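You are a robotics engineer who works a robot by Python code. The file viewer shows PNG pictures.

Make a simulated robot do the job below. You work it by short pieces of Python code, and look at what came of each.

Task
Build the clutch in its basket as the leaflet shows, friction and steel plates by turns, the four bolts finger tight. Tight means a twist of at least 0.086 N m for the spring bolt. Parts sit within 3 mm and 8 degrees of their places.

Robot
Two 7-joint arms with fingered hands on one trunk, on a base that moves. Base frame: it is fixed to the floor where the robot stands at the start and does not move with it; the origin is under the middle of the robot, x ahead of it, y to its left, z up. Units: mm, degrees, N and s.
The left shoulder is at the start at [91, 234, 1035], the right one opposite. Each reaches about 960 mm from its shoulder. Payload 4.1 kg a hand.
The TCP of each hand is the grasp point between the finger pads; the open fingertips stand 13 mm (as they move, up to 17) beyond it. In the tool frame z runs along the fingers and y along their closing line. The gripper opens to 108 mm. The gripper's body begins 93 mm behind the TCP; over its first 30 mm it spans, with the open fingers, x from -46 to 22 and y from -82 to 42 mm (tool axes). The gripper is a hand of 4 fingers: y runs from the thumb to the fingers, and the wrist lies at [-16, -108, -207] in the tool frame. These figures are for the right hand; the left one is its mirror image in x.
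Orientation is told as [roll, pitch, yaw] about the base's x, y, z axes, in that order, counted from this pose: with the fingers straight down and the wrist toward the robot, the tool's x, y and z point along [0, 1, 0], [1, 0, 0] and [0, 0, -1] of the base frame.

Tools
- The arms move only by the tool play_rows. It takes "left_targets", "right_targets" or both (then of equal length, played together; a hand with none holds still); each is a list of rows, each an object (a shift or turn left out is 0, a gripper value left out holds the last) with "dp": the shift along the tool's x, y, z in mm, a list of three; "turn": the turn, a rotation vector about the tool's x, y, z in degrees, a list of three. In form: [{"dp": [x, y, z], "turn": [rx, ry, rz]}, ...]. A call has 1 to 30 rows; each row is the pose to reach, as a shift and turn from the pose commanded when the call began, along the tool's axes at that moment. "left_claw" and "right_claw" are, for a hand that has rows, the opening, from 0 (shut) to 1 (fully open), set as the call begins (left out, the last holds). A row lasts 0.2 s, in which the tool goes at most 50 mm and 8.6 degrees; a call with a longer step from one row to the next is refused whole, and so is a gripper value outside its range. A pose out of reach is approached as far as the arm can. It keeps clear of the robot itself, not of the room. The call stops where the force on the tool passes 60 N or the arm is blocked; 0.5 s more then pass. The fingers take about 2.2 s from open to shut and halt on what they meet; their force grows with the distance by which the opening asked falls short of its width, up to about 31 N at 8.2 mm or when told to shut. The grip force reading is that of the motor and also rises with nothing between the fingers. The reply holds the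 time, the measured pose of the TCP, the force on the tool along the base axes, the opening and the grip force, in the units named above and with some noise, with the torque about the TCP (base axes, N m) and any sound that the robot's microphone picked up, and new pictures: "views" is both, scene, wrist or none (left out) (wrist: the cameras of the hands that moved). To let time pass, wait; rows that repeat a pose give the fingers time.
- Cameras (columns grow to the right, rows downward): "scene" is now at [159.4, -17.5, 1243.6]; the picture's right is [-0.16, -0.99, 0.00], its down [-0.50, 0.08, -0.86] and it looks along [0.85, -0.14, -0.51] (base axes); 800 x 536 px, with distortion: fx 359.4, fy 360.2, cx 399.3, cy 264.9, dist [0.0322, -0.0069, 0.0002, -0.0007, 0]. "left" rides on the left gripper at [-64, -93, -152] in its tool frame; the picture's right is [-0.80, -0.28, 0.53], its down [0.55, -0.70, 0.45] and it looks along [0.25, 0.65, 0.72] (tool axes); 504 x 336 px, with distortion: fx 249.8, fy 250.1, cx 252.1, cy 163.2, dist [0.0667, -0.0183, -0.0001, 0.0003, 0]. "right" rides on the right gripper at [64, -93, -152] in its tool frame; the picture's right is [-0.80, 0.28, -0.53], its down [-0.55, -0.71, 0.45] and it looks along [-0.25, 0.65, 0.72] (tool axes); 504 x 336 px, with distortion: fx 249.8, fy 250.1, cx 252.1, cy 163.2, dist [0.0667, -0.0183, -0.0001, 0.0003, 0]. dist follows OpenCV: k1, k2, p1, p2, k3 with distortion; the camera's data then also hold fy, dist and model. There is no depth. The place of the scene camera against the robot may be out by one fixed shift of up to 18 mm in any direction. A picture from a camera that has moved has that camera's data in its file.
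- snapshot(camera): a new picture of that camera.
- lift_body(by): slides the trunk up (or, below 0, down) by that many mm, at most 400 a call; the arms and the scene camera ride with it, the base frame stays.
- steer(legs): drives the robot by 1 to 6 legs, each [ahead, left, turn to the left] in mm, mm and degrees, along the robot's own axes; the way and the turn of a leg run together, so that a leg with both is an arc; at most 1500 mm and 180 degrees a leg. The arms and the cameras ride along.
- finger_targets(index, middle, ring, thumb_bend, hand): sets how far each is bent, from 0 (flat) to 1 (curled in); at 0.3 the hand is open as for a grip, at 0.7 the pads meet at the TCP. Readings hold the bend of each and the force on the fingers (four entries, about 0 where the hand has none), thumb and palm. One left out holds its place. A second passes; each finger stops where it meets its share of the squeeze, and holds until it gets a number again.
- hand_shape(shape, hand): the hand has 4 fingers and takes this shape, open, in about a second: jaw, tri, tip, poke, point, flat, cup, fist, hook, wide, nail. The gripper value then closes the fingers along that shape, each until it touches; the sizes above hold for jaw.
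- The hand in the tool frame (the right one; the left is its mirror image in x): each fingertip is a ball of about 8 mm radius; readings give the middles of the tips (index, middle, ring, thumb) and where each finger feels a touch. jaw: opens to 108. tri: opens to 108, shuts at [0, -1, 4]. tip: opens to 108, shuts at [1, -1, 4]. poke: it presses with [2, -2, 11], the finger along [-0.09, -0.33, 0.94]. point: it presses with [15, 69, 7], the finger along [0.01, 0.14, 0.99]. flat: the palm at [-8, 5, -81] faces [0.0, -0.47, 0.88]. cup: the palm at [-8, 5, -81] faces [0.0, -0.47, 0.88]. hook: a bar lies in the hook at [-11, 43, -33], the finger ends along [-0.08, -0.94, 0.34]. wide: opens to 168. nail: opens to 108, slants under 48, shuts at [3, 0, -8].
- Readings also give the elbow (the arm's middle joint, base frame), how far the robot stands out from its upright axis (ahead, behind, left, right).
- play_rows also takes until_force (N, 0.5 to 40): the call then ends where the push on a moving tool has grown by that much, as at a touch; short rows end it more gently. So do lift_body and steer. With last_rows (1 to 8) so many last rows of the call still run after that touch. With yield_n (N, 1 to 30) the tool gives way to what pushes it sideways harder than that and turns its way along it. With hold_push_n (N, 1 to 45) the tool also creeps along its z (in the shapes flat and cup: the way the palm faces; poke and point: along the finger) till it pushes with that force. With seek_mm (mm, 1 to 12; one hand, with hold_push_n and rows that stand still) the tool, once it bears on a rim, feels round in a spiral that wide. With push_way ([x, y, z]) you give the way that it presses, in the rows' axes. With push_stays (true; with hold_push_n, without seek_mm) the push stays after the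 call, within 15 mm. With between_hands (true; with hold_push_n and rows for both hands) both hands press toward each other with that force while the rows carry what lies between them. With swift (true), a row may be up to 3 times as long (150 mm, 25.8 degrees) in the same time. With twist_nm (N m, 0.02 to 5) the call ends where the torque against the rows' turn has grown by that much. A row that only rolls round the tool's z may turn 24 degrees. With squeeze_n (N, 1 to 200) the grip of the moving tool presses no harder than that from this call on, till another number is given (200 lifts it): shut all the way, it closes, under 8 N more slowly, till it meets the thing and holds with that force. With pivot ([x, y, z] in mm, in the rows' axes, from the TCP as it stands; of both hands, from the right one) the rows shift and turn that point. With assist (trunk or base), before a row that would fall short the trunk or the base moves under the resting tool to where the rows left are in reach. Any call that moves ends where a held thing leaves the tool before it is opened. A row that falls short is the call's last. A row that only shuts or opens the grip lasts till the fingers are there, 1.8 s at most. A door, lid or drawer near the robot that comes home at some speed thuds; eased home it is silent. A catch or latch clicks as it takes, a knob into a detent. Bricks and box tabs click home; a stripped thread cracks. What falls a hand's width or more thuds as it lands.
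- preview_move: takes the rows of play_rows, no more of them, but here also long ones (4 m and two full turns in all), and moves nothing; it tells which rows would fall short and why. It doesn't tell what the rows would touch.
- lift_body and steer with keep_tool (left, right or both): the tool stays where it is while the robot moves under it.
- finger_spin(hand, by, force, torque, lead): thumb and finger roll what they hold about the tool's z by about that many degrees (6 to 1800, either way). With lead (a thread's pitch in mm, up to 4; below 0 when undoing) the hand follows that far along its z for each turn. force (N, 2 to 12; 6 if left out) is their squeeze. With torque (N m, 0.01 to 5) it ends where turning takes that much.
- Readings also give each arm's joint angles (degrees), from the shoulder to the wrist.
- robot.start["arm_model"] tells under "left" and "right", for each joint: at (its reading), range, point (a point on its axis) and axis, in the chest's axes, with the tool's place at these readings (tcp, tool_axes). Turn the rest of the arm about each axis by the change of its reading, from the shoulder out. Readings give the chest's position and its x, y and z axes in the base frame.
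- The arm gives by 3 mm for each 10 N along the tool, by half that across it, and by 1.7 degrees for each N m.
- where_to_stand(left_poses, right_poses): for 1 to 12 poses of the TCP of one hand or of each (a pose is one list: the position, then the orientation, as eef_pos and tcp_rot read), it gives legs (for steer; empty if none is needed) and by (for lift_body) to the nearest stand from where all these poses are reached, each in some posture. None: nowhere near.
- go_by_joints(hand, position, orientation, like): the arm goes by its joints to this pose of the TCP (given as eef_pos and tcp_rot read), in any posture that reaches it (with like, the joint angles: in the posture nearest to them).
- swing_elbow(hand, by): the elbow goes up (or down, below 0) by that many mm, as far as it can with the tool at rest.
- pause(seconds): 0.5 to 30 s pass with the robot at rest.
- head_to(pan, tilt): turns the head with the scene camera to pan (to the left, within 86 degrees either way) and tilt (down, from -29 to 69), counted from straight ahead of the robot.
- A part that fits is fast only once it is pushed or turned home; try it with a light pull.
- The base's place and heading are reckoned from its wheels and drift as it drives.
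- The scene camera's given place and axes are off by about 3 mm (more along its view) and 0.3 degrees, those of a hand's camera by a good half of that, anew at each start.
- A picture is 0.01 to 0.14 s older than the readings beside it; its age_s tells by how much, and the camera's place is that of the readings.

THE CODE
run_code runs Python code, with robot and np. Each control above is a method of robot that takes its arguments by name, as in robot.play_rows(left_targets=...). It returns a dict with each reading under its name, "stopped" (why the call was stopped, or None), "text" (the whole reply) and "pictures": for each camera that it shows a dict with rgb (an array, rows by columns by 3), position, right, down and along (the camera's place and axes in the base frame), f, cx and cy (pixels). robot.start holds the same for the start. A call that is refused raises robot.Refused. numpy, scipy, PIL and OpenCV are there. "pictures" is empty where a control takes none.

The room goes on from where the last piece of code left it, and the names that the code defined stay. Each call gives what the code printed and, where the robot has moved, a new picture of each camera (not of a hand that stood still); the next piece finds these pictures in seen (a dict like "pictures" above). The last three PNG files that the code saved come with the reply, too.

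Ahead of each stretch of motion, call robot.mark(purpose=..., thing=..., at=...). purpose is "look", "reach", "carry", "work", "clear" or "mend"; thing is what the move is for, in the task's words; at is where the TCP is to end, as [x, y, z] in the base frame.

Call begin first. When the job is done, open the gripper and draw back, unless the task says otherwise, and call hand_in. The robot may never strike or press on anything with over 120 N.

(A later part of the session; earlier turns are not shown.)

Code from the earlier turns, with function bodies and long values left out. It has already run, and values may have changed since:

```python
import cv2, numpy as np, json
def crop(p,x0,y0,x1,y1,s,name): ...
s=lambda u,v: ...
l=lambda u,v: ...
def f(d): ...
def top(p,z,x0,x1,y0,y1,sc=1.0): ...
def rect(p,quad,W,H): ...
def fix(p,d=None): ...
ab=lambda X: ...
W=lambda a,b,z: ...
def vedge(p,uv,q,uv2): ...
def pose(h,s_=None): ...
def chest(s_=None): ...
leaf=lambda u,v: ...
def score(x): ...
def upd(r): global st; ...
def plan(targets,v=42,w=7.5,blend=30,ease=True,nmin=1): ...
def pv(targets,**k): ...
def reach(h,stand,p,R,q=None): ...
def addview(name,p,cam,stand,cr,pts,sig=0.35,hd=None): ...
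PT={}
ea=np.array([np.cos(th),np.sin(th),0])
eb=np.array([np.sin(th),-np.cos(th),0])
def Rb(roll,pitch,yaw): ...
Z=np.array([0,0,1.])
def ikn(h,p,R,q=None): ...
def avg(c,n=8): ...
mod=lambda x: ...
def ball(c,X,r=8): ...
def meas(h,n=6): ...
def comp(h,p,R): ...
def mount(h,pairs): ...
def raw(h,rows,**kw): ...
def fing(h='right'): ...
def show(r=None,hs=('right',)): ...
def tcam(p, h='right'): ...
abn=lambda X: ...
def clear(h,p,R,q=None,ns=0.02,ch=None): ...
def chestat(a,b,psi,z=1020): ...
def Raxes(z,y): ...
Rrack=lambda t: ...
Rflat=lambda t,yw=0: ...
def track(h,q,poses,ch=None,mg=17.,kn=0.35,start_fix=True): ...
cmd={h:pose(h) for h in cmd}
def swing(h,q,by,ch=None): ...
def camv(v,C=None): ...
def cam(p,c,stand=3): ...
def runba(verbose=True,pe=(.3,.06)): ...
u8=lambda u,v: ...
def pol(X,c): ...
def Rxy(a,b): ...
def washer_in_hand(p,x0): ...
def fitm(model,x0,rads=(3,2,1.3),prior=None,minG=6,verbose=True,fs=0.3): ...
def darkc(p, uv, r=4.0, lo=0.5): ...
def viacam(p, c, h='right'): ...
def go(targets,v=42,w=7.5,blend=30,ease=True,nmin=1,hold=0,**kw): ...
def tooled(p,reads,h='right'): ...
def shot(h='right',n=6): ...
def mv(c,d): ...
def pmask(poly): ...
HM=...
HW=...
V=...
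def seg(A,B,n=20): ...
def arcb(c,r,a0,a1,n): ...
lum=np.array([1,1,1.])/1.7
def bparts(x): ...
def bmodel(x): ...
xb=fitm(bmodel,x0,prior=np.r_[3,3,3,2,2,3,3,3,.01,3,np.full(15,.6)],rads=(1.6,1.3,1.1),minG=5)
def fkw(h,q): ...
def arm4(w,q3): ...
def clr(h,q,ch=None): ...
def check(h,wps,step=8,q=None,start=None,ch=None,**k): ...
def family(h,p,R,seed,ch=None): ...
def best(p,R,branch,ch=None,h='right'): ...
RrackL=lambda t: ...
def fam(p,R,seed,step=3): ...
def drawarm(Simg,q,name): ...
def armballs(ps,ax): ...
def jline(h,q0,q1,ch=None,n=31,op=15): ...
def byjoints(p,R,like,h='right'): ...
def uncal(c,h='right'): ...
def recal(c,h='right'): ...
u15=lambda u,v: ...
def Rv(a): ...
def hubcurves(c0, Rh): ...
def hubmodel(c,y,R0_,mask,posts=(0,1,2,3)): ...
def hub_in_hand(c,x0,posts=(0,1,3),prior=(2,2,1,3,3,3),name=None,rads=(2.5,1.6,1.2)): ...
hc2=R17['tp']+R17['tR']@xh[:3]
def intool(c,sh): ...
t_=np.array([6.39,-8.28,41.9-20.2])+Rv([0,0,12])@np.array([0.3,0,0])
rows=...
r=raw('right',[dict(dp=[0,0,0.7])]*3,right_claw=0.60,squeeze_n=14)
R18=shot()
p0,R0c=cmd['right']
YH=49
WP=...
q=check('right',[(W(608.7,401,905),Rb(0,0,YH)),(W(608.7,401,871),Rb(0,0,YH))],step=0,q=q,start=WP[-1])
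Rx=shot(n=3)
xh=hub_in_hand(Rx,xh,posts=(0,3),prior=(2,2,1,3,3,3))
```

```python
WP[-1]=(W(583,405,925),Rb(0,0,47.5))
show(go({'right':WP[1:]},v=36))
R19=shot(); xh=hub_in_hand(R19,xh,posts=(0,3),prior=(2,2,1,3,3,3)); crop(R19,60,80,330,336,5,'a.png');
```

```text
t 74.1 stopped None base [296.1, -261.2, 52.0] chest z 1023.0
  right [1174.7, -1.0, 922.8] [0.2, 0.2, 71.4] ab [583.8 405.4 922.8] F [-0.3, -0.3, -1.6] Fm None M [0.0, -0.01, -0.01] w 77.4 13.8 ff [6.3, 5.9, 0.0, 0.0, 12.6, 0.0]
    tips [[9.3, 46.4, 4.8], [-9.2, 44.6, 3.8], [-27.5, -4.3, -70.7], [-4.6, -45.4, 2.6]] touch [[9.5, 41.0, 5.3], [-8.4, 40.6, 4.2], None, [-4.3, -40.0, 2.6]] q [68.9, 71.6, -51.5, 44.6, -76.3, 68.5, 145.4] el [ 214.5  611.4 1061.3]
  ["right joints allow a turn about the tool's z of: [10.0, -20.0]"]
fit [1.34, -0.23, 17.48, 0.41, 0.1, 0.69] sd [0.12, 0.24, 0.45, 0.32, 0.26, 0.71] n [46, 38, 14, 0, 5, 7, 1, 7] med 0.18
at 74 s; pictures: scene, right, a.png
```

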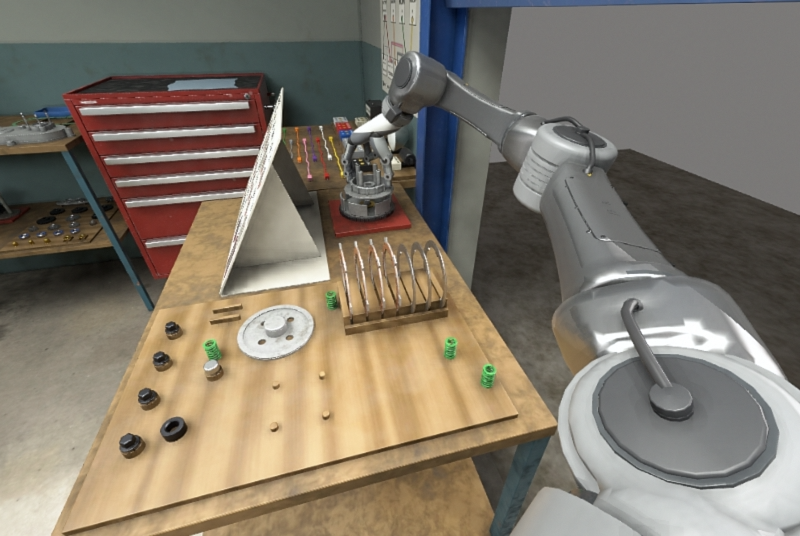

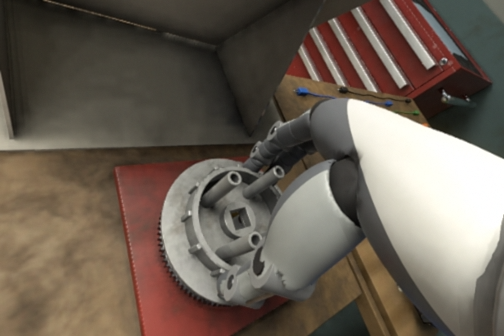

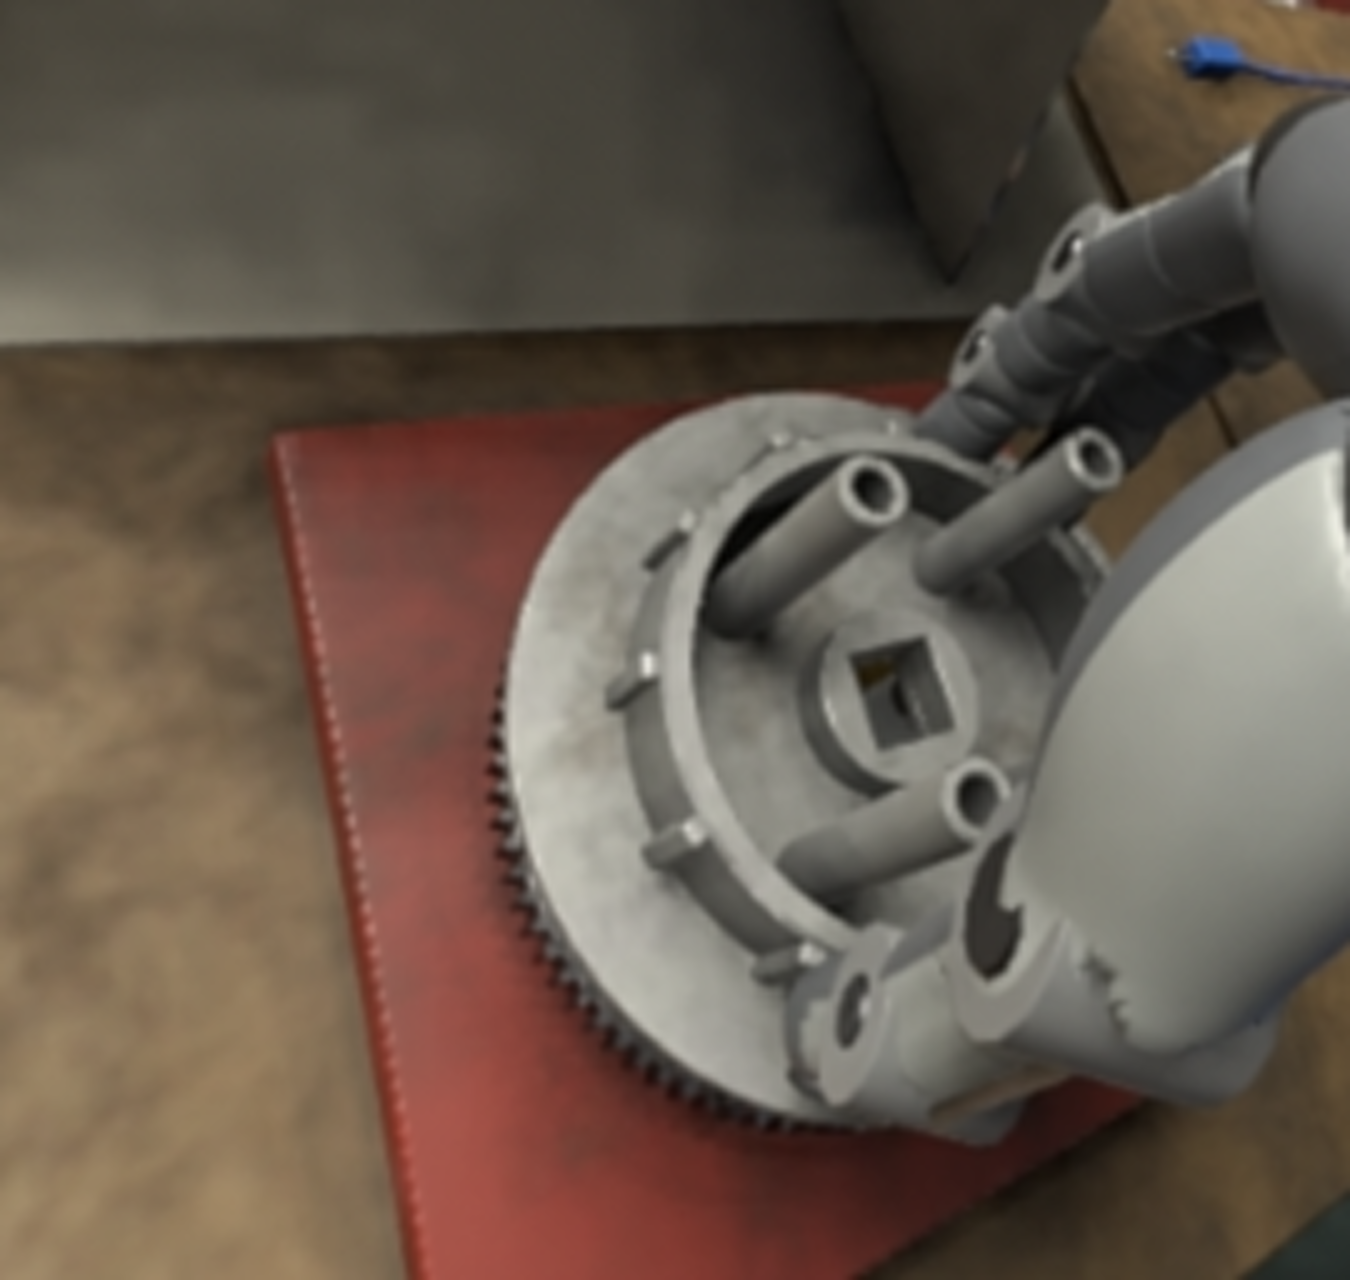

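```python
Rh_=Rb(0,0,46.2); pt=W(608.5,400.8,886)-Rh_@np.array([1.2,-0.1,18])
show(go({'right':[comp('right',pt,Rh_) if False else (pt,Rh_)]},v=14))
R20=shot(); xh=hub_in_hand(R20,xh,posts=(0,1,3),prior=(2,2,1,3,3,3)); print('hub',ab(R20['tp']+R20['tR']@xh[:3]))
xk=xb.copy(); xk[:3]=W(608.5,400.8,881); xk[3:5]=[58.3,62.1]
overlay(R20,bparts(xk),box=(80,110,330,336),s=6,name='a.png'); crop(R20,130,140,300,330,8,'b.png');
```

```text
t 75.4 stopped None base [296.1, -261.2, 52.0] chest z 1023.0
  right [1196.9, 13.1, 905.5] [0.0, -0.1, 70.3] ab [609.8 401.5 905.5] F [0.6, 0.5, -2.7] Fm None M [0.02, -0.04, -0.01] w 77.4 14.2 ff [6.3, 5.8, 0.0, 0.0, 12.6, 0.1]
    tips [[9.3, 46.4, 4.8], [-9.2, 44.6, 3.8], [-27.5, -4.3, -70.7], [-4.6, -45.4, 2.6]] touch [[10.0, 41.4, 5.1], [-7.4, 40.3, 3.8], None, [-4.2, -40.0, 3.1]] q [70.6, 66.6, -52.3, 35.1, -76.8, 67.7, 141.0] el [ 230.   581.1 1052.5]
  ["right joints allow a turn about the tool's z of: [20.0, -10.0]"]
fit [1.15, 0.11, 18.1, -0.17, -0.18, 2.32] sd [0.12, 0.16, 0.31, 0.18, 0.23, 0.35] n [44, 38, 14, 11, 0, 7, 7, 1, 7] med 0.22
hub [609.  400.7 886.8]
at 75 s; pictures: scene, right, a.png, b.png
```

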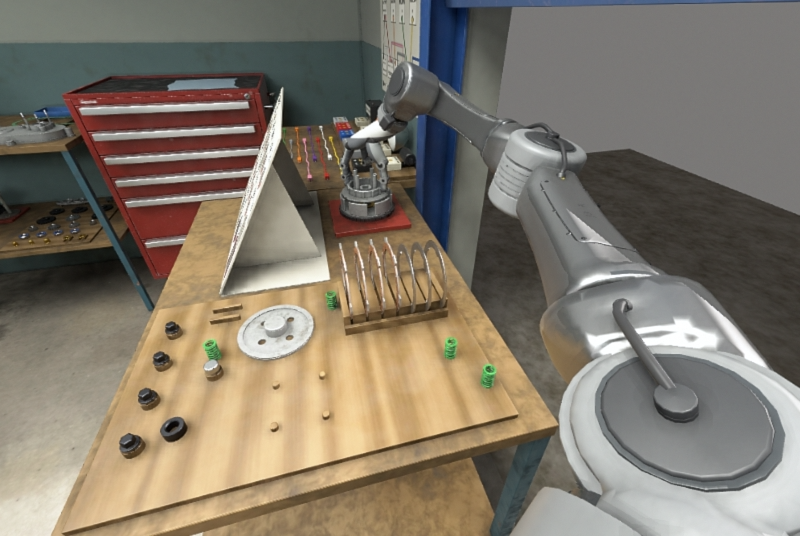

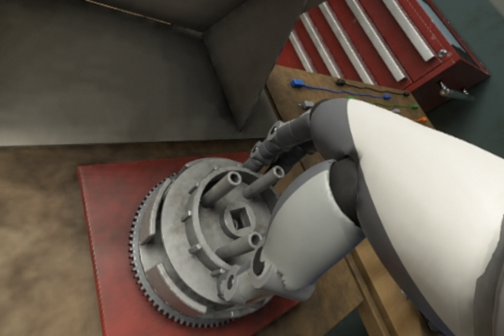

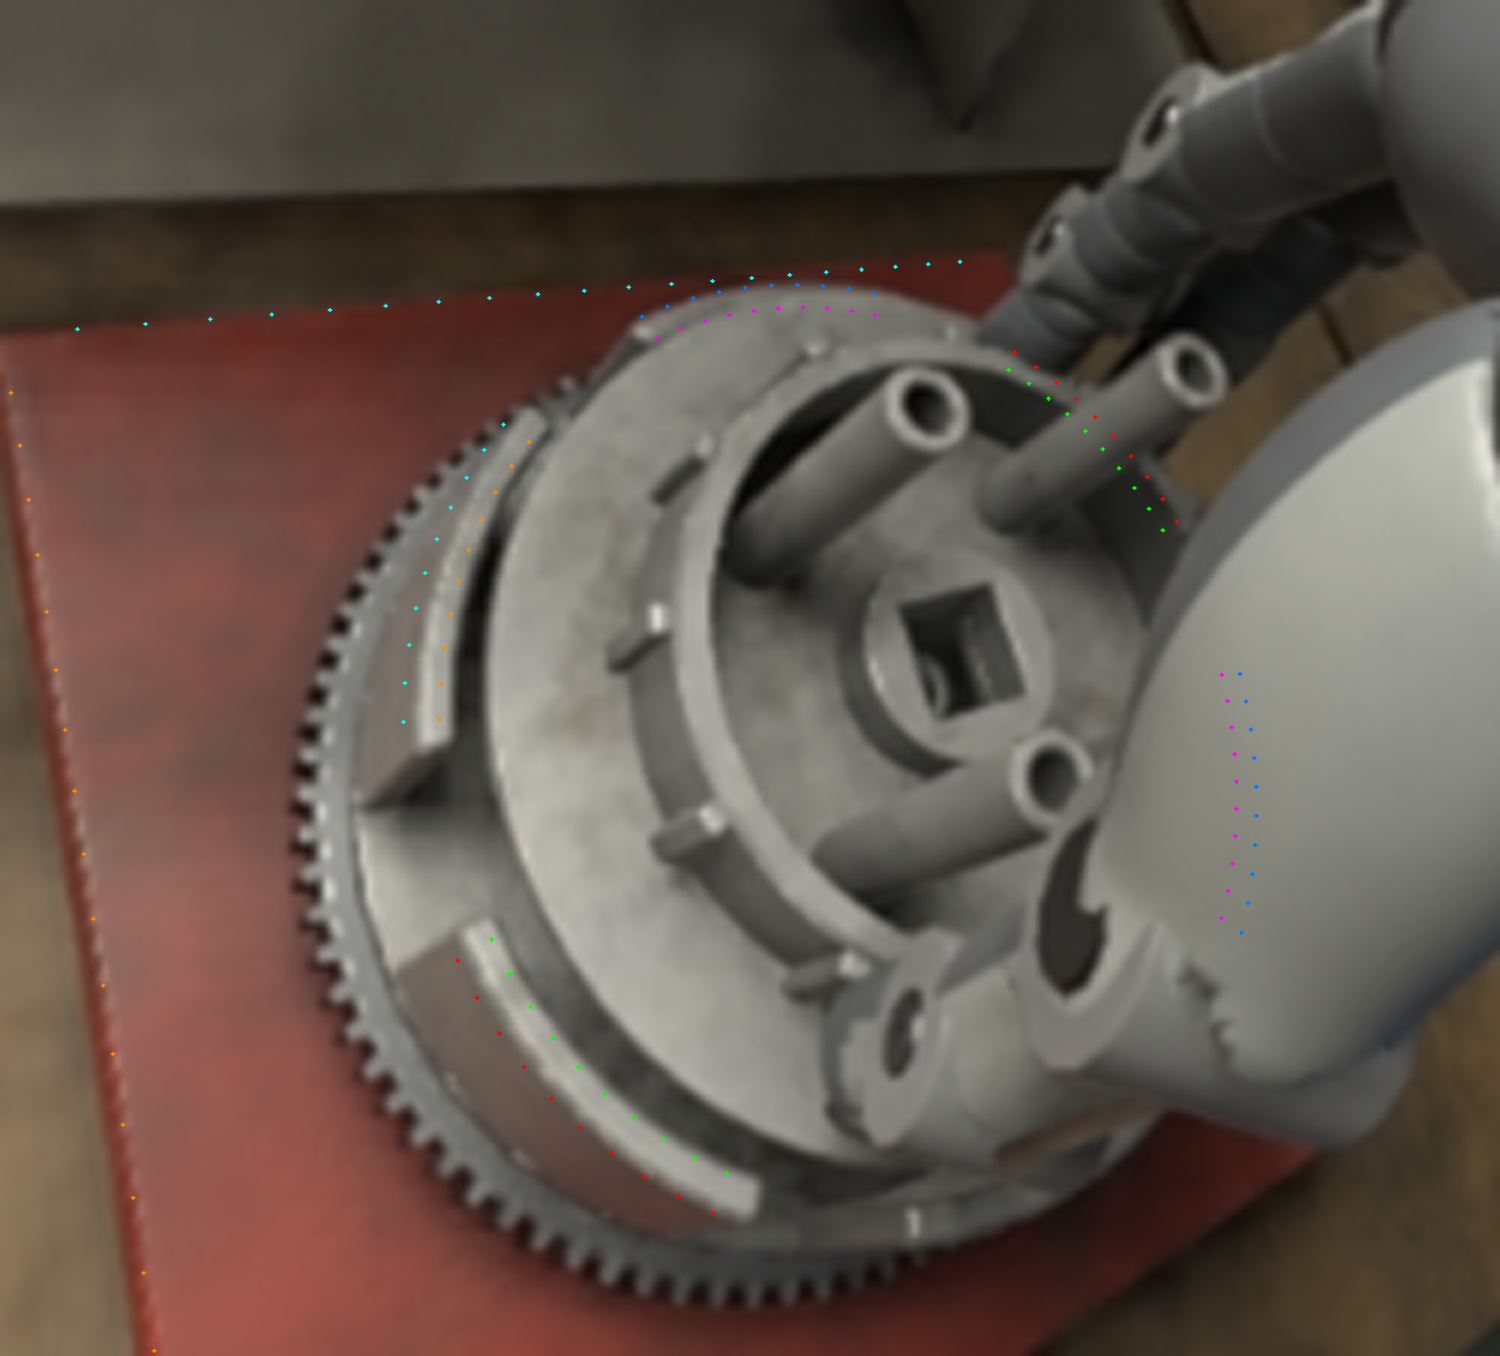

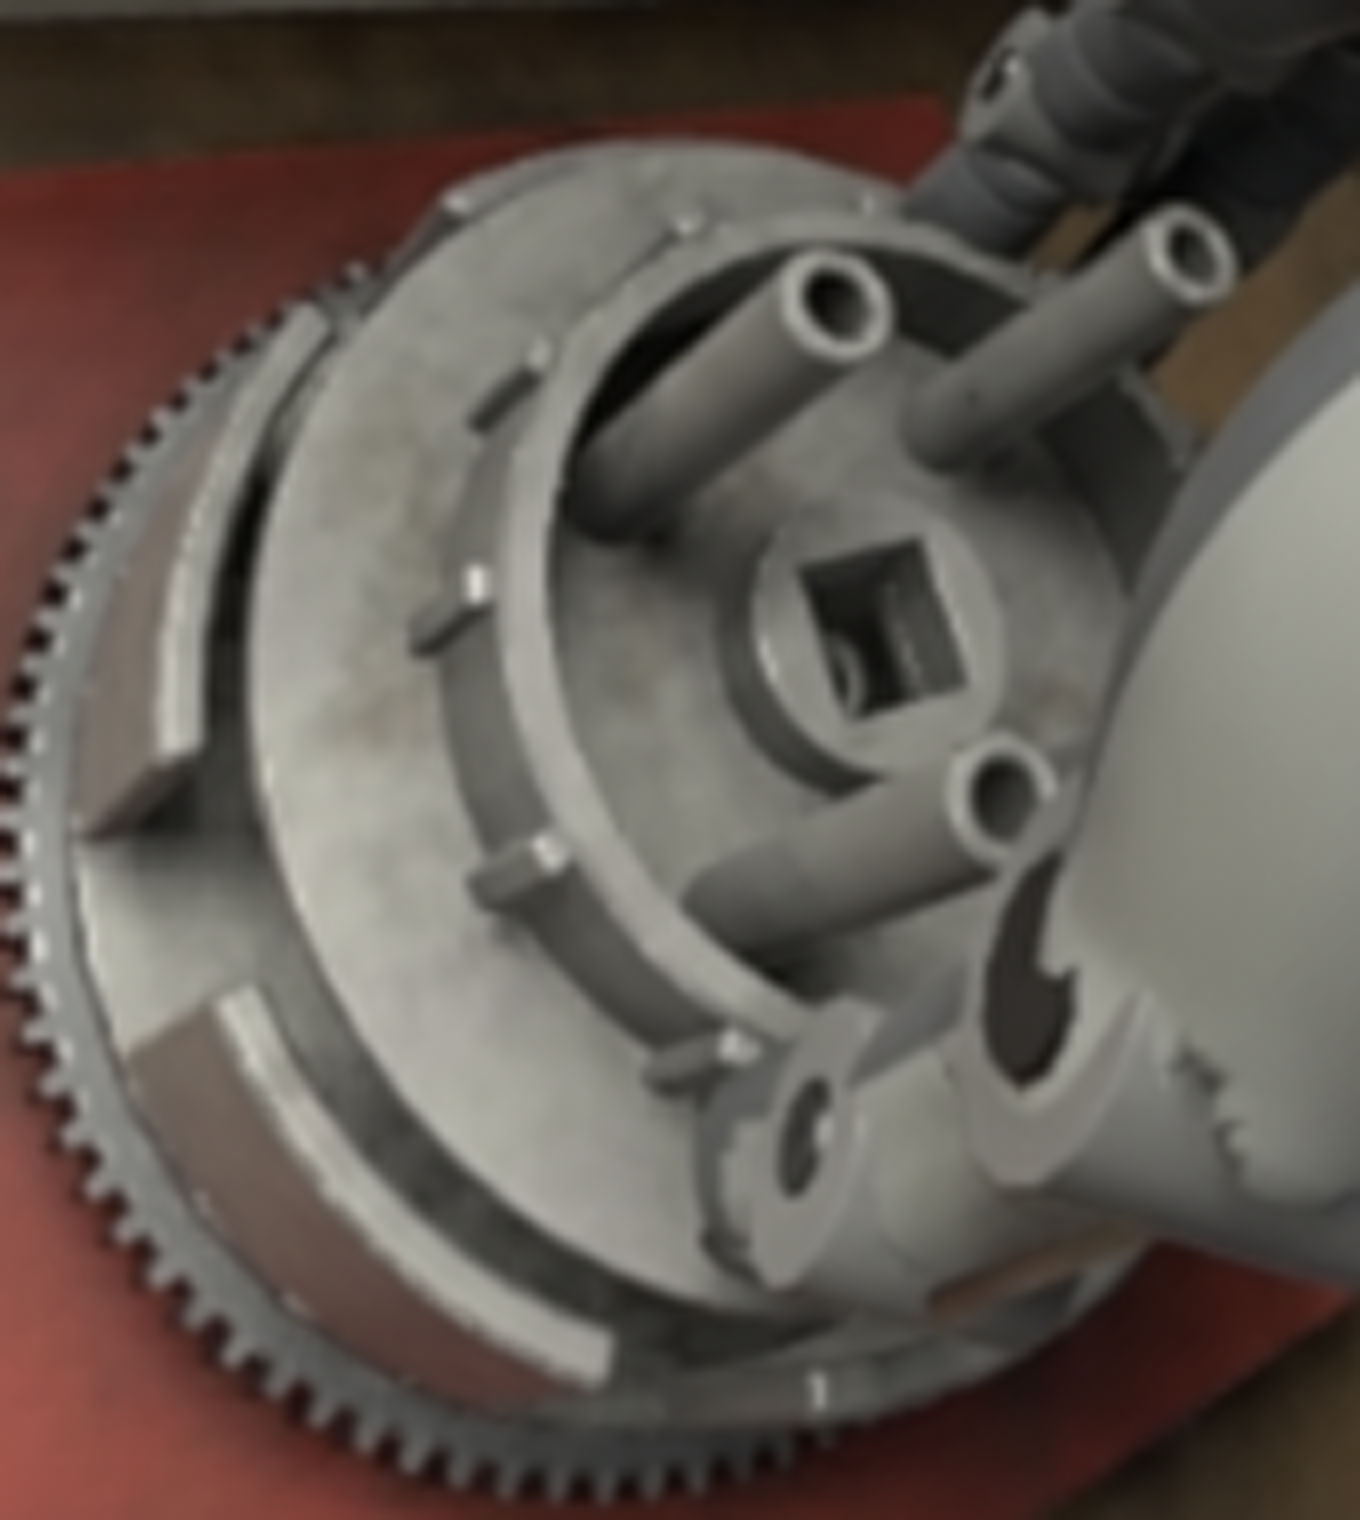

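```python
V=[recal(v) for v in V[:5]]+[R19,R20]
MK=[HW,HW,HM,HM,HM,None,None]
def bparts(x,ks=(0,1,2,3,5),red=True):
    c=np.r_[x[:2],x[2]];ri,ro,zr,ha,hb,ph=x[3],x[4],x[5],x[6],x[7],x[8];P=[]
    for k in ks:
        a0,a1=ph+60*k+13,ph+60*k+47
        P.append(arcb(c,ro,a0,a1,10)); P.append(arcb(c,ri,a0,a1,10))
    cr=np.r_[x[:2],zr]; e1=Rv([0,0,ph])@ea; e2=Rv([0,0,ph])@eb
    if red: P+=[seg(cr-ha*e2-hb*0.9*e1,cr-ha*e2+hb*(0.9 if red==1 else -0.1)*e1,14),seg(cr-hb*e1-ha*0.9*e2,cr-hb*e1+ha*0.8*e2,14)]
    return P
def bmodel(x):
    out=[]
    for i,(c,m) in enumerate(zip(V,MK)):
        c=mv(c,x[10+3*i:13+3*i])
        out+=[(c,P,None,m) for P in (bparts(x) if i<5 else bparts(x,() if i==5 else (2,3),2))]
        if i in(0,1,2,4): out.append((c,circ(np.r_[x[:2],x[9]],3.3,16),-lum))
    return out
x0=np.r_[W(608,400.8,882.3),58,61.8,833.5,87,86,0.3,882.3,np.zeros(21)]
xb=fitm(bmodel,x0,prior=np.r_[3,3,3,2,2,3,3,3,1,3,np.full(21,.6)],rads=(2.2,1.5,1.1),minG=5)
print(ab(xb[:3]))
c=mv(R20,xb[-3:]); hw=c['tp']+c['tR']@xh[:3]; print('hub',ab(hw),'offset',ab(hw)-ab(xb[:3]))
overlay(c,bparts(xb,(2,3),2)+[circ(np.r_[xb[:2],xb[9]],3.3,16),circ(np.r_[xb[:2],xb[9]],6.2,24)],box=(80,150,300,336),s=7,name='a.png');
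```

```text
fit [1194.44, 12.27, 883.67, 57.62, 61.38, 835.23, 87.02, 85.98, 0.38, 883.6, 0.28, -0.35, -0.11, 0.17, -0.03, 0.67, 0.38, 0.45, -0.18, 0.33, 0.74, 0.36, -0.16, -0.21, -0.36, -0.11, -0.39, -0.2, -0.86, -0.19, -0.36] sd [0.57, 0.24, 0.73, 0.27, 0.28, 0.99, 0.39, 0.41, 0.06, 0.74, 0.3, 0.26, 0.4, 0.25, 0.26, 0.31, 0.24, 0.26, 0.31, 0.25, 0.3, 0.33, 0.26, 0.25, 0.36, 0.27, 0.42, 0.56, 0.27, 0.38, 0.49] n [10, 10, 10, 10, 10, 10, 0, 0, 2, 2, 14, 13, 16, 10, 10, 9, 10, 9, 10, 10, 6, 0, 0, 13, 3, 15, 10, 10, 10, 10, 9, 10, 10, 7, 0, 0, 14, 4, 14, 6, 5, 10, 10, 6, 5, 10, 10, 0, 0, 13, 2, 10, 10, 10, 10, 10, 10, 0, 0, 0, 0, 13, 13, 16, 14, 12, 10, 10, 10, 10, 14, 11] med 0.2
[607.2 401.3 883.7]
hub [608.1 400.5 886.5] offset [ 0.9 -0.8  2.8]
at 75 s; pictures: a.png
```

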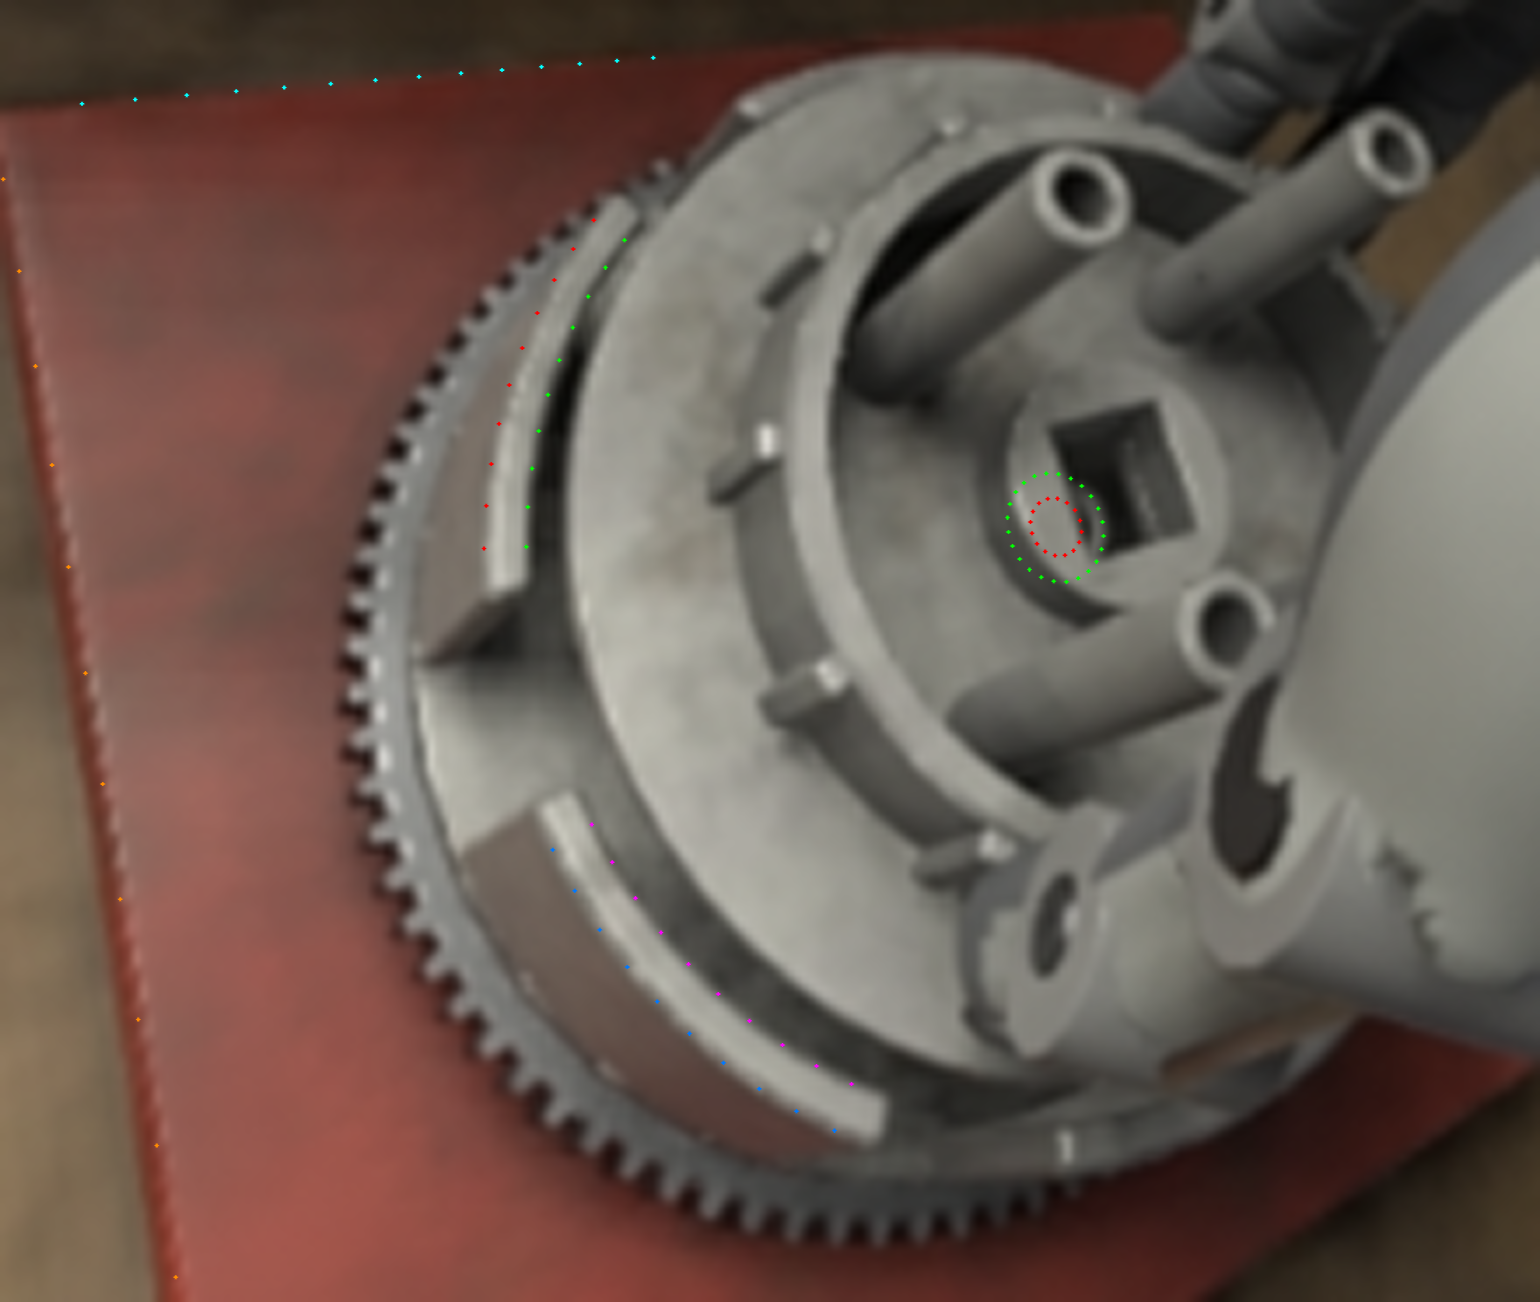

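```python
p0=cmd['right'][0]; Rh_=Rb(0,0,47.7); d=-0.7*ea+0.8*eb
r=go({'right':[(p0+d-0.7*Z,Rh_)]},v=3,nmin=2)
r=go({'right':[(p0+d-29*Z,Rh_)]},v=2.6,blend=0,ease=False,until_force=3); show(r); print(cmd['right'][0]-p0)
R21=shot(); xh=hub_in_hand(R21,xh,posts=(0,1,3),prior=(2,2,1,3,3,3)); print('hub',ab(R21['tp']+R21['tR']@xh[:3])); crop(R21,130,140,300,330,8,'b.png');
```

```text
t 79.0 stopped stopped in row 11 (right hand): the force on the tool changed by as much as was asked; the commanded pose now lies on the row's line, as far along as the tool got base [296.1, -261.2, 52.0] chest z 1023.0
  right [1196.8, 11.5, 880.0] [0.0, -0.4, 71.5] ab [609.1 403.  880. ] F [-1.9, -0.7, -0.5] Fm None M [0.12, -0.06, -0.04] w 75.2 14.2 ff [6.2, 11.9, 0.0, 0.1, 11.8, 0.0]
    tips [[9.2, 45.6, 4.5], [-9.2, 44.6, 3.8], [-27.5, -4.3, -70.7], [-5.0, -46.0, 2.5]] touch [[10.4, 41.0, 3.4], [-8.0, 45.9, 3.0], None, [-3.7, -40.0, 3.6]] q [67.9, 66.1, -51.5, 35.3, -75.5, 66.0, 138.7] el [ 228.7  581.5 1038.2]
  ["right joints allow a turn about the tool's z of: [20.0, -10.0]", "stopped in row 11 (right hand): the force on the tool changed by as much as was asked; the commanded pose now lies on the row's line, as far along as the tool got"]
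[ -0.3  -1.  -23.9]
fit [1.01, 0.29, 18.65, -0.24, -0.05, 2.21] sd [0.15, 0.25, 0.37, 0.17, 0.24, 0.33] n [38, 38, 14, 11, 0, 3, 7, 5, 4] med 0.26
hub [608.4 402.2 861.6]
at 79 s; pictures: scene, right, b.png
```

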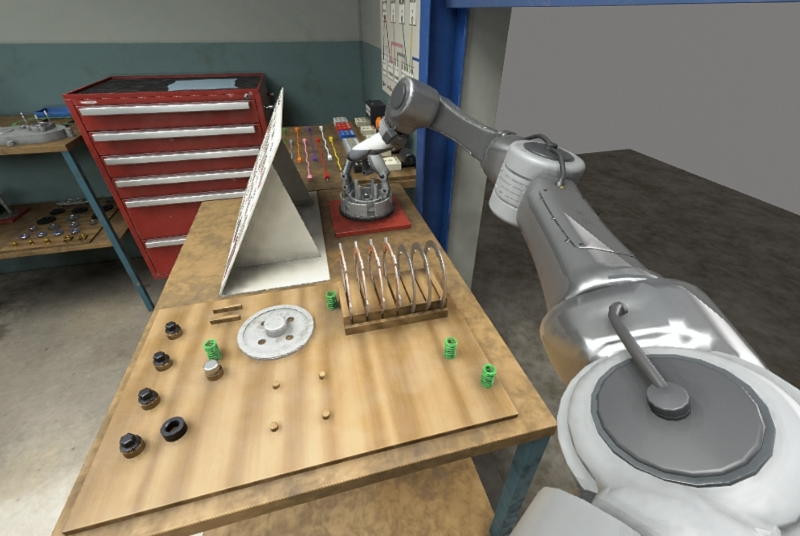

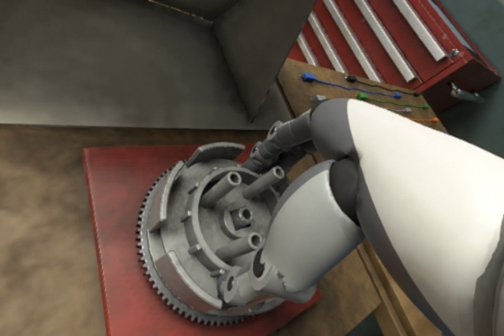

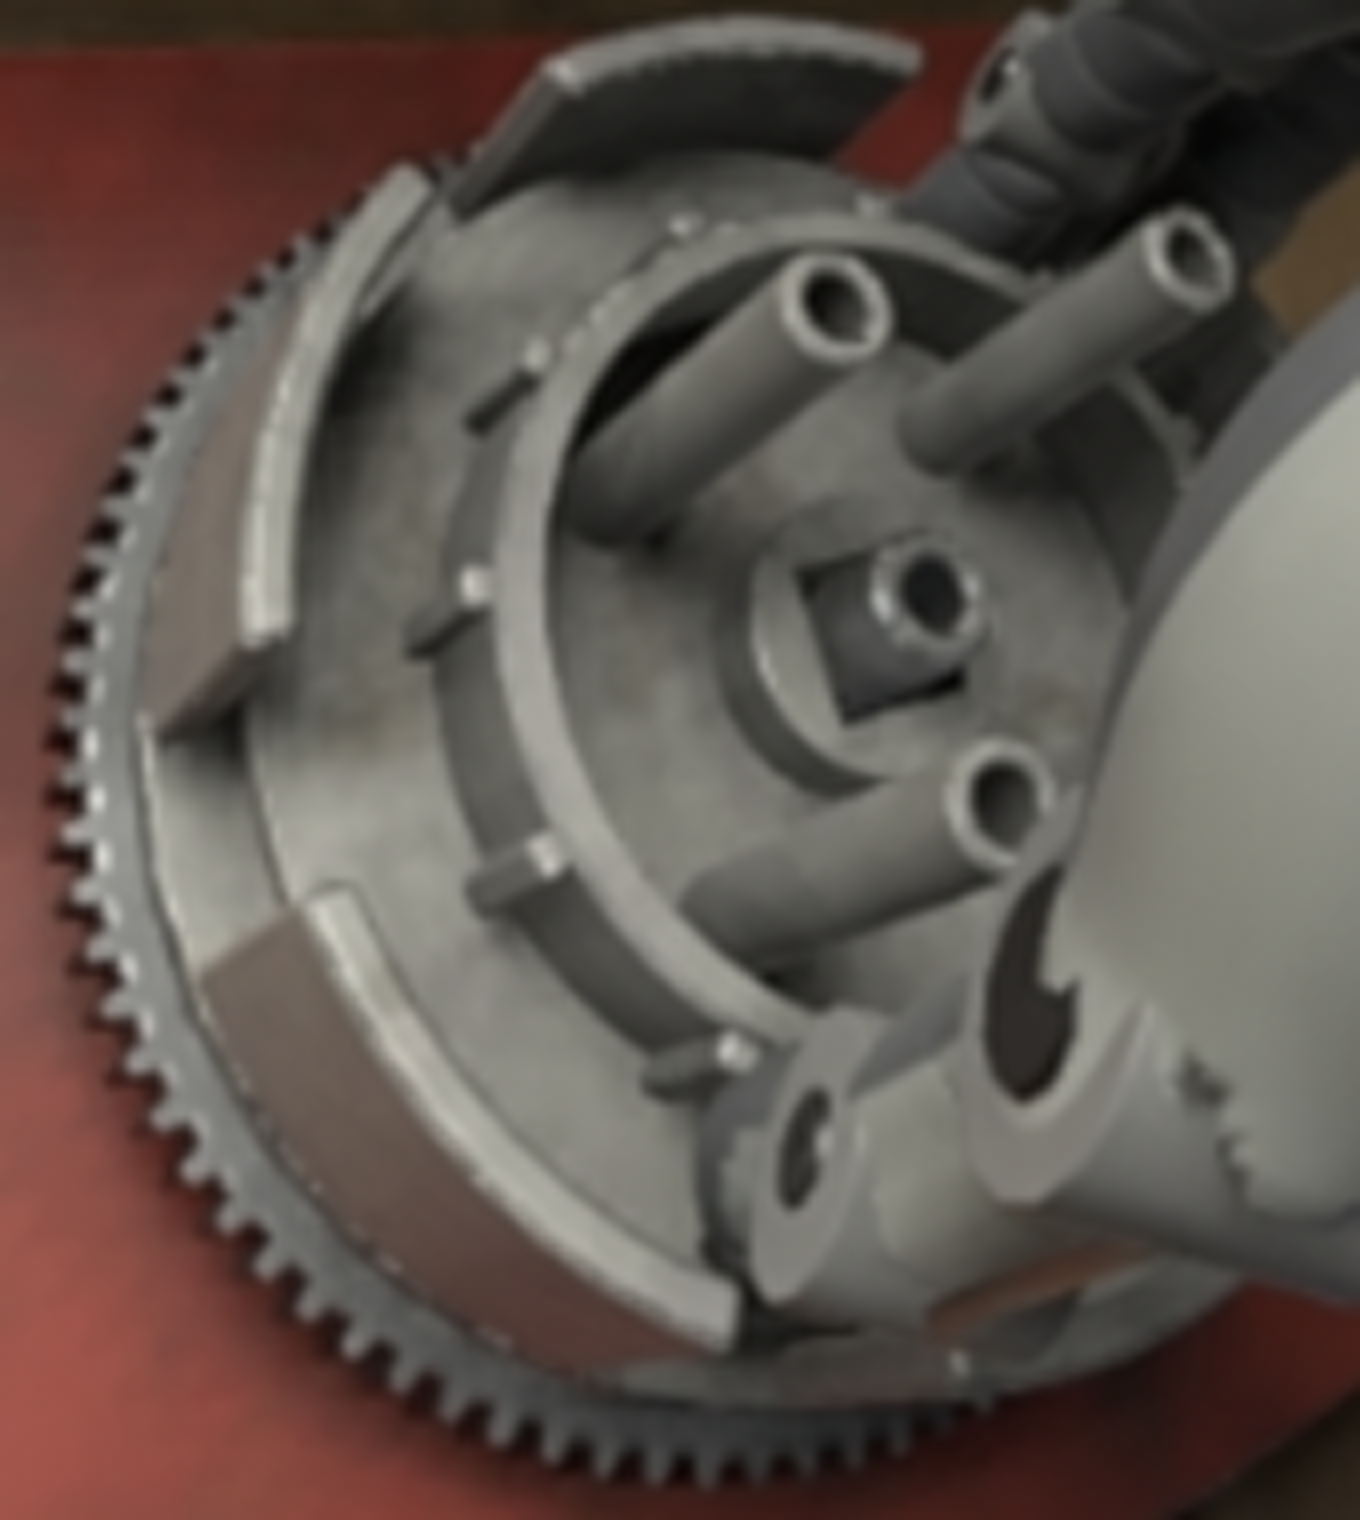

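```python
ct=tcam(R21['raw']); uv=darkc(R21,un(933,592,130,140,8),5); o,d=ray(ct,*uv); t=((xh[:2]-o[:2])@d[:2])/(d[:2]@d[:2]); X=o+t*d; print('shaft top in tool',X,'world',ab(R21['tp']+R21['tR']@X))
robot.mark(purpose='clear',thing='hub',at=(cmd['right'][0]+50*Z).round().tolist())
r=raw('right',[dict(dp=[0,-0.4,-0.8])]*3,right_claw=0.76); show(r)
R22=shot(); xh2=hub_in_hand(R22,xh+[0,0,8.5,0,0,0],posts=(0,1,3),prior=(2,2,4,3,3,3),rads=(4,2.5,1.5,1.2),name='a.png'); print('hub',ab(R22['tp']+R22['tR']@xh2[:3]))
```

```text
shaft top in tool [ 1.6  0.7 -2.7] world [608.2 401.5 882.9]
t 80.7 stopped None base [296.1, -261.2, 52.0] chest z 1023.0
  right [1195.8, 10.7, 883.3] [0.0, -0.1, 71.7] ab [607.8 403.3 883.3] F [0.1, 0.5, 1.4] Fm [0.04, 0.03, 0.88] M [0.05, 0.0, 0.02] w 83.0 0.1 ff [0.0, 2.4, 0.1, 0.2, 2.6, 0.0]
    tips [[11.3, 47.9, 3.8], [-9.2, 48.3, 4.0], [-26.4, -6.3, -66.1], [-4.6, -46.7, 2.9]] touch [None, [-10.5, 59.2, 0.7], None, [-2.1, -57.1, 4.3]] q [68.2, 66.2, -51.6, 35.3, -75.6, 66.4, 138.7] el [ 227.5  584.  1039.1]
  ["right joints allow a turn about the tool's z of: [20.0, -10.0]"]
fit [0.55, 1.36, 26.6, 0.02, -0.13, 1.86] sd [0.15, 0.25, 0.39, 0.17, 0.24, 0.3] n [36, 44, 14, 14, 0, 1, 7, 2, 6] med 0.22
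hub [608.  401.3 856.3]
at 81 s; pictures: scene, right, a.png
```

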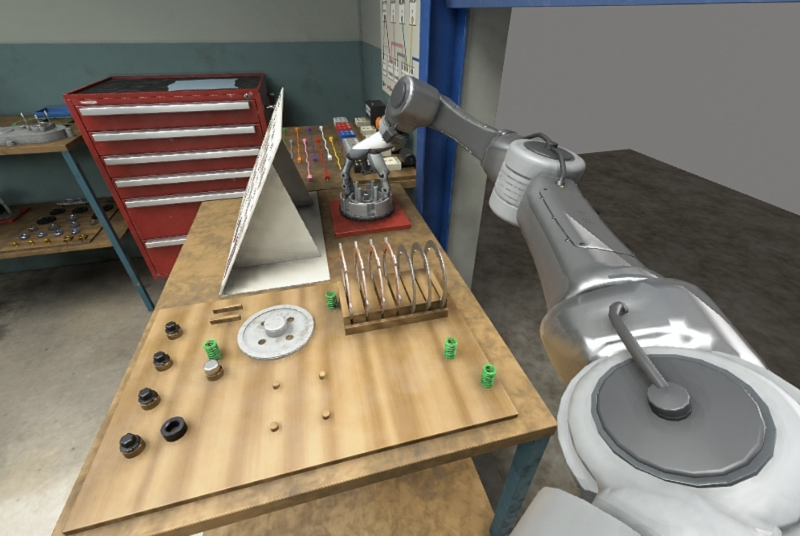

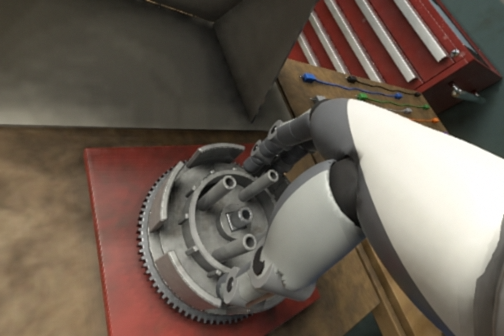

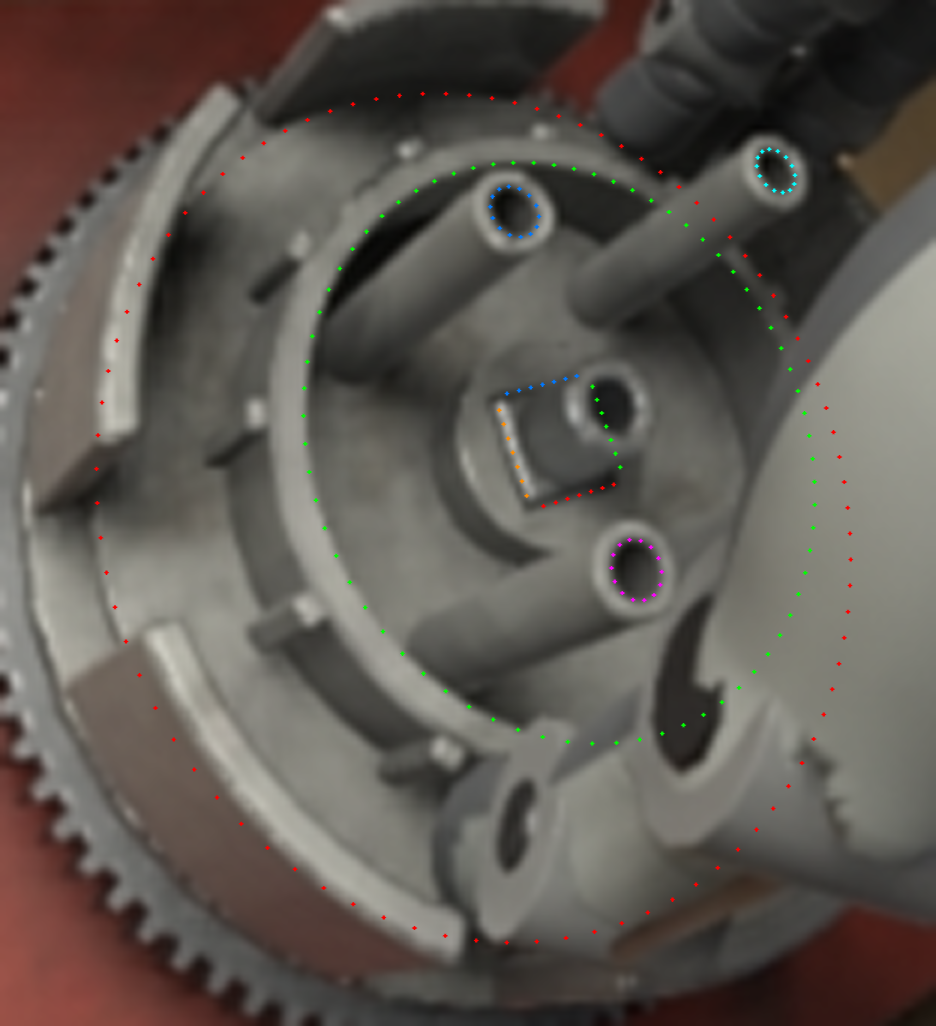

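```python
BK=W(607.8,401.4,883.2)
p0,R0c=cmd['right']
WP=[(p0+28*Z,R0c),(W(585,402,935),R0c)]
show(go({'right':WP},v=20,blend=8))
R23=shot(); S23=avg('scene',4); tile([crop(R23,130,130,300,310,6),crop(S23,335,160,400,225,10)],'a.png')
NUT=PT['nut'].copy()
pN=np.r_[NUT[:2],905]; RN=Rb(0,0,50)
FN=fam(pN,RN,[100,50,-85,128,-110,65,-90],4)
A=(W(170,300,975),Rb(0,0,125)); WP=[(W(470,401,965),Rb(0,0,58)),(W(330,385,970),Rb(0,0,85)),A]
q=check('right',WP,step=0)
for q3 in(-50,-65):
    qN=min(FN,key=lambda q:abs(q[2]-q3)); jline('right',q,qN,op=25)
```

```text
t 82.0 stopped None base [296.1, -261.2, 52.0] chest z 1023.0
  right [1174.2, 2.1, 936.5] [-0.1, -0.1, 71.7] ab [584.6 402.4 936.5] F [-0.2, 0.3, 0.5] Fm None M [0.0, -0.02, -0.02] w 83.6 0.0 ff [0.0, 0.0, 0.1, 0.1, 0.0, 0.0]
    tips [[9.5, 47.6, 3.8], [-8.5, 48.2, 4.4], [-26.8, -7.3, -59.8], [-6.1, -48.9, 2.7]] touch None q [70.8, 71.2, -52.1, 43.4, -76.7, 69.4, 145.4] el [ 216.   603.2 1064.2]
  ["right joints allow a turn about the tool's z of: [10.0, -20.0]"]
   [ 166.1   10.5 -147.1  136.3 -188.5   17.4   25.2] el [-127.   250.6 1390.8] {}
   [ 164.4   14.2 -144.7  133.3 -173.1   13.6    8.2] el [-106.4  265.1 1397.2] {}
   [ 158.3   25.3 -144.4  123.6 -112.2    8.7  -63.7] el [ -35.3  313.4 1403.7] {}
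   [ 163.7   15.7 -144.   131.8 -165.3   12.2   -0.6] el [ -97.6  271.2 1399.2] {}
   [ 161.3   20.  -143.8  126.8 -138.3    8.6  -31.7] el [ -69.9  289.5 1403. ] {}
   [ 162.6   17.6 -143.6  129.5 -153.7   10.4  -13.8] el [ -85.3  279.3 1401.3] {}
   [ 153.2   33.  -139.9  123.2 -101.8   15.9  -80. ] el [  13.   347.6 1396.2] {}
   [ 144.    42.7 -128.5  123.5 -100.5   29.4  -88.4] el [  79.7  391.2 1367.1] {}
   [ 132.7   49.8 -114.7  124.  -101.8   42.7  -93.6] el [ 136.8  423.8 1321.6] {}
   [ 120.2   53.8  -99.6  124.3 -103.7   55.   -97.9] el [ 181.6  444.5 1266.6] {}
   [ 107.1   54.8  -84.   124.5 -105.9   66.8 -102. ] el [ 215.   454.6 1205.4] {}
   [  94.2   52.9  -68.5  124.6 -108.8   78.4 -106.4] el [ 237.8  454.9 1138.7] {}
   [  82.3   48.1  -53.6  124.6 -112.7   90.4 -111.6] el [ 249.   444.7 1066.7] {}
   [  72.    40.6  -40.   124.8 -118.3  102.8 -118.3] el [245.9 423.2 992.5] {'rack': -18}
   [  63.7   31.2  -28.2  125.3 -125.8  114.7 -127. ] el [227.2 391.7 922.8] {'rack': -85, 'bench': 26}
   [  57.6   21.   -18.2  126.4 -135.7  125.2 -138. ] el [195.3 354.3 865.5] {'rack': -53, 'bench': -30}
   [  53.2   11.   -10.   128.2 -147.7  133.4 -151.3] el [155.8 316.3 824. ] {'rack': -13, 'bench': -71}
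   [  50.1    1.8   -3.4  130.7 -161.2  138.8 -166.1] el [113.3 280.8 797.2] {'rack': 33, 'bench': -98}
worst {'leaf': 86, 'rack': 64, 'door': 51, 'post': 71, 'bench': 147} err 0.0 dq 3.5 end q [ 59.5  83.7 -39.1 111.7 -50.3  80.7 127.9] el [ 168.4  685.1 1071.7]
dev 53 sink 0 {'leaf': 86, 'rack': 6, 'door': 89, 'post': 333, 'bench': 56} mid [173.3 151.8 939. ]
dev 57 sink 0 {'leaf': 89, 'rack': 9, 'door': 89, 'post': 337, 'bench': 56} mid [175.3 144.7 947. ]
at 82 s; pictures: scene, right, a.png
```

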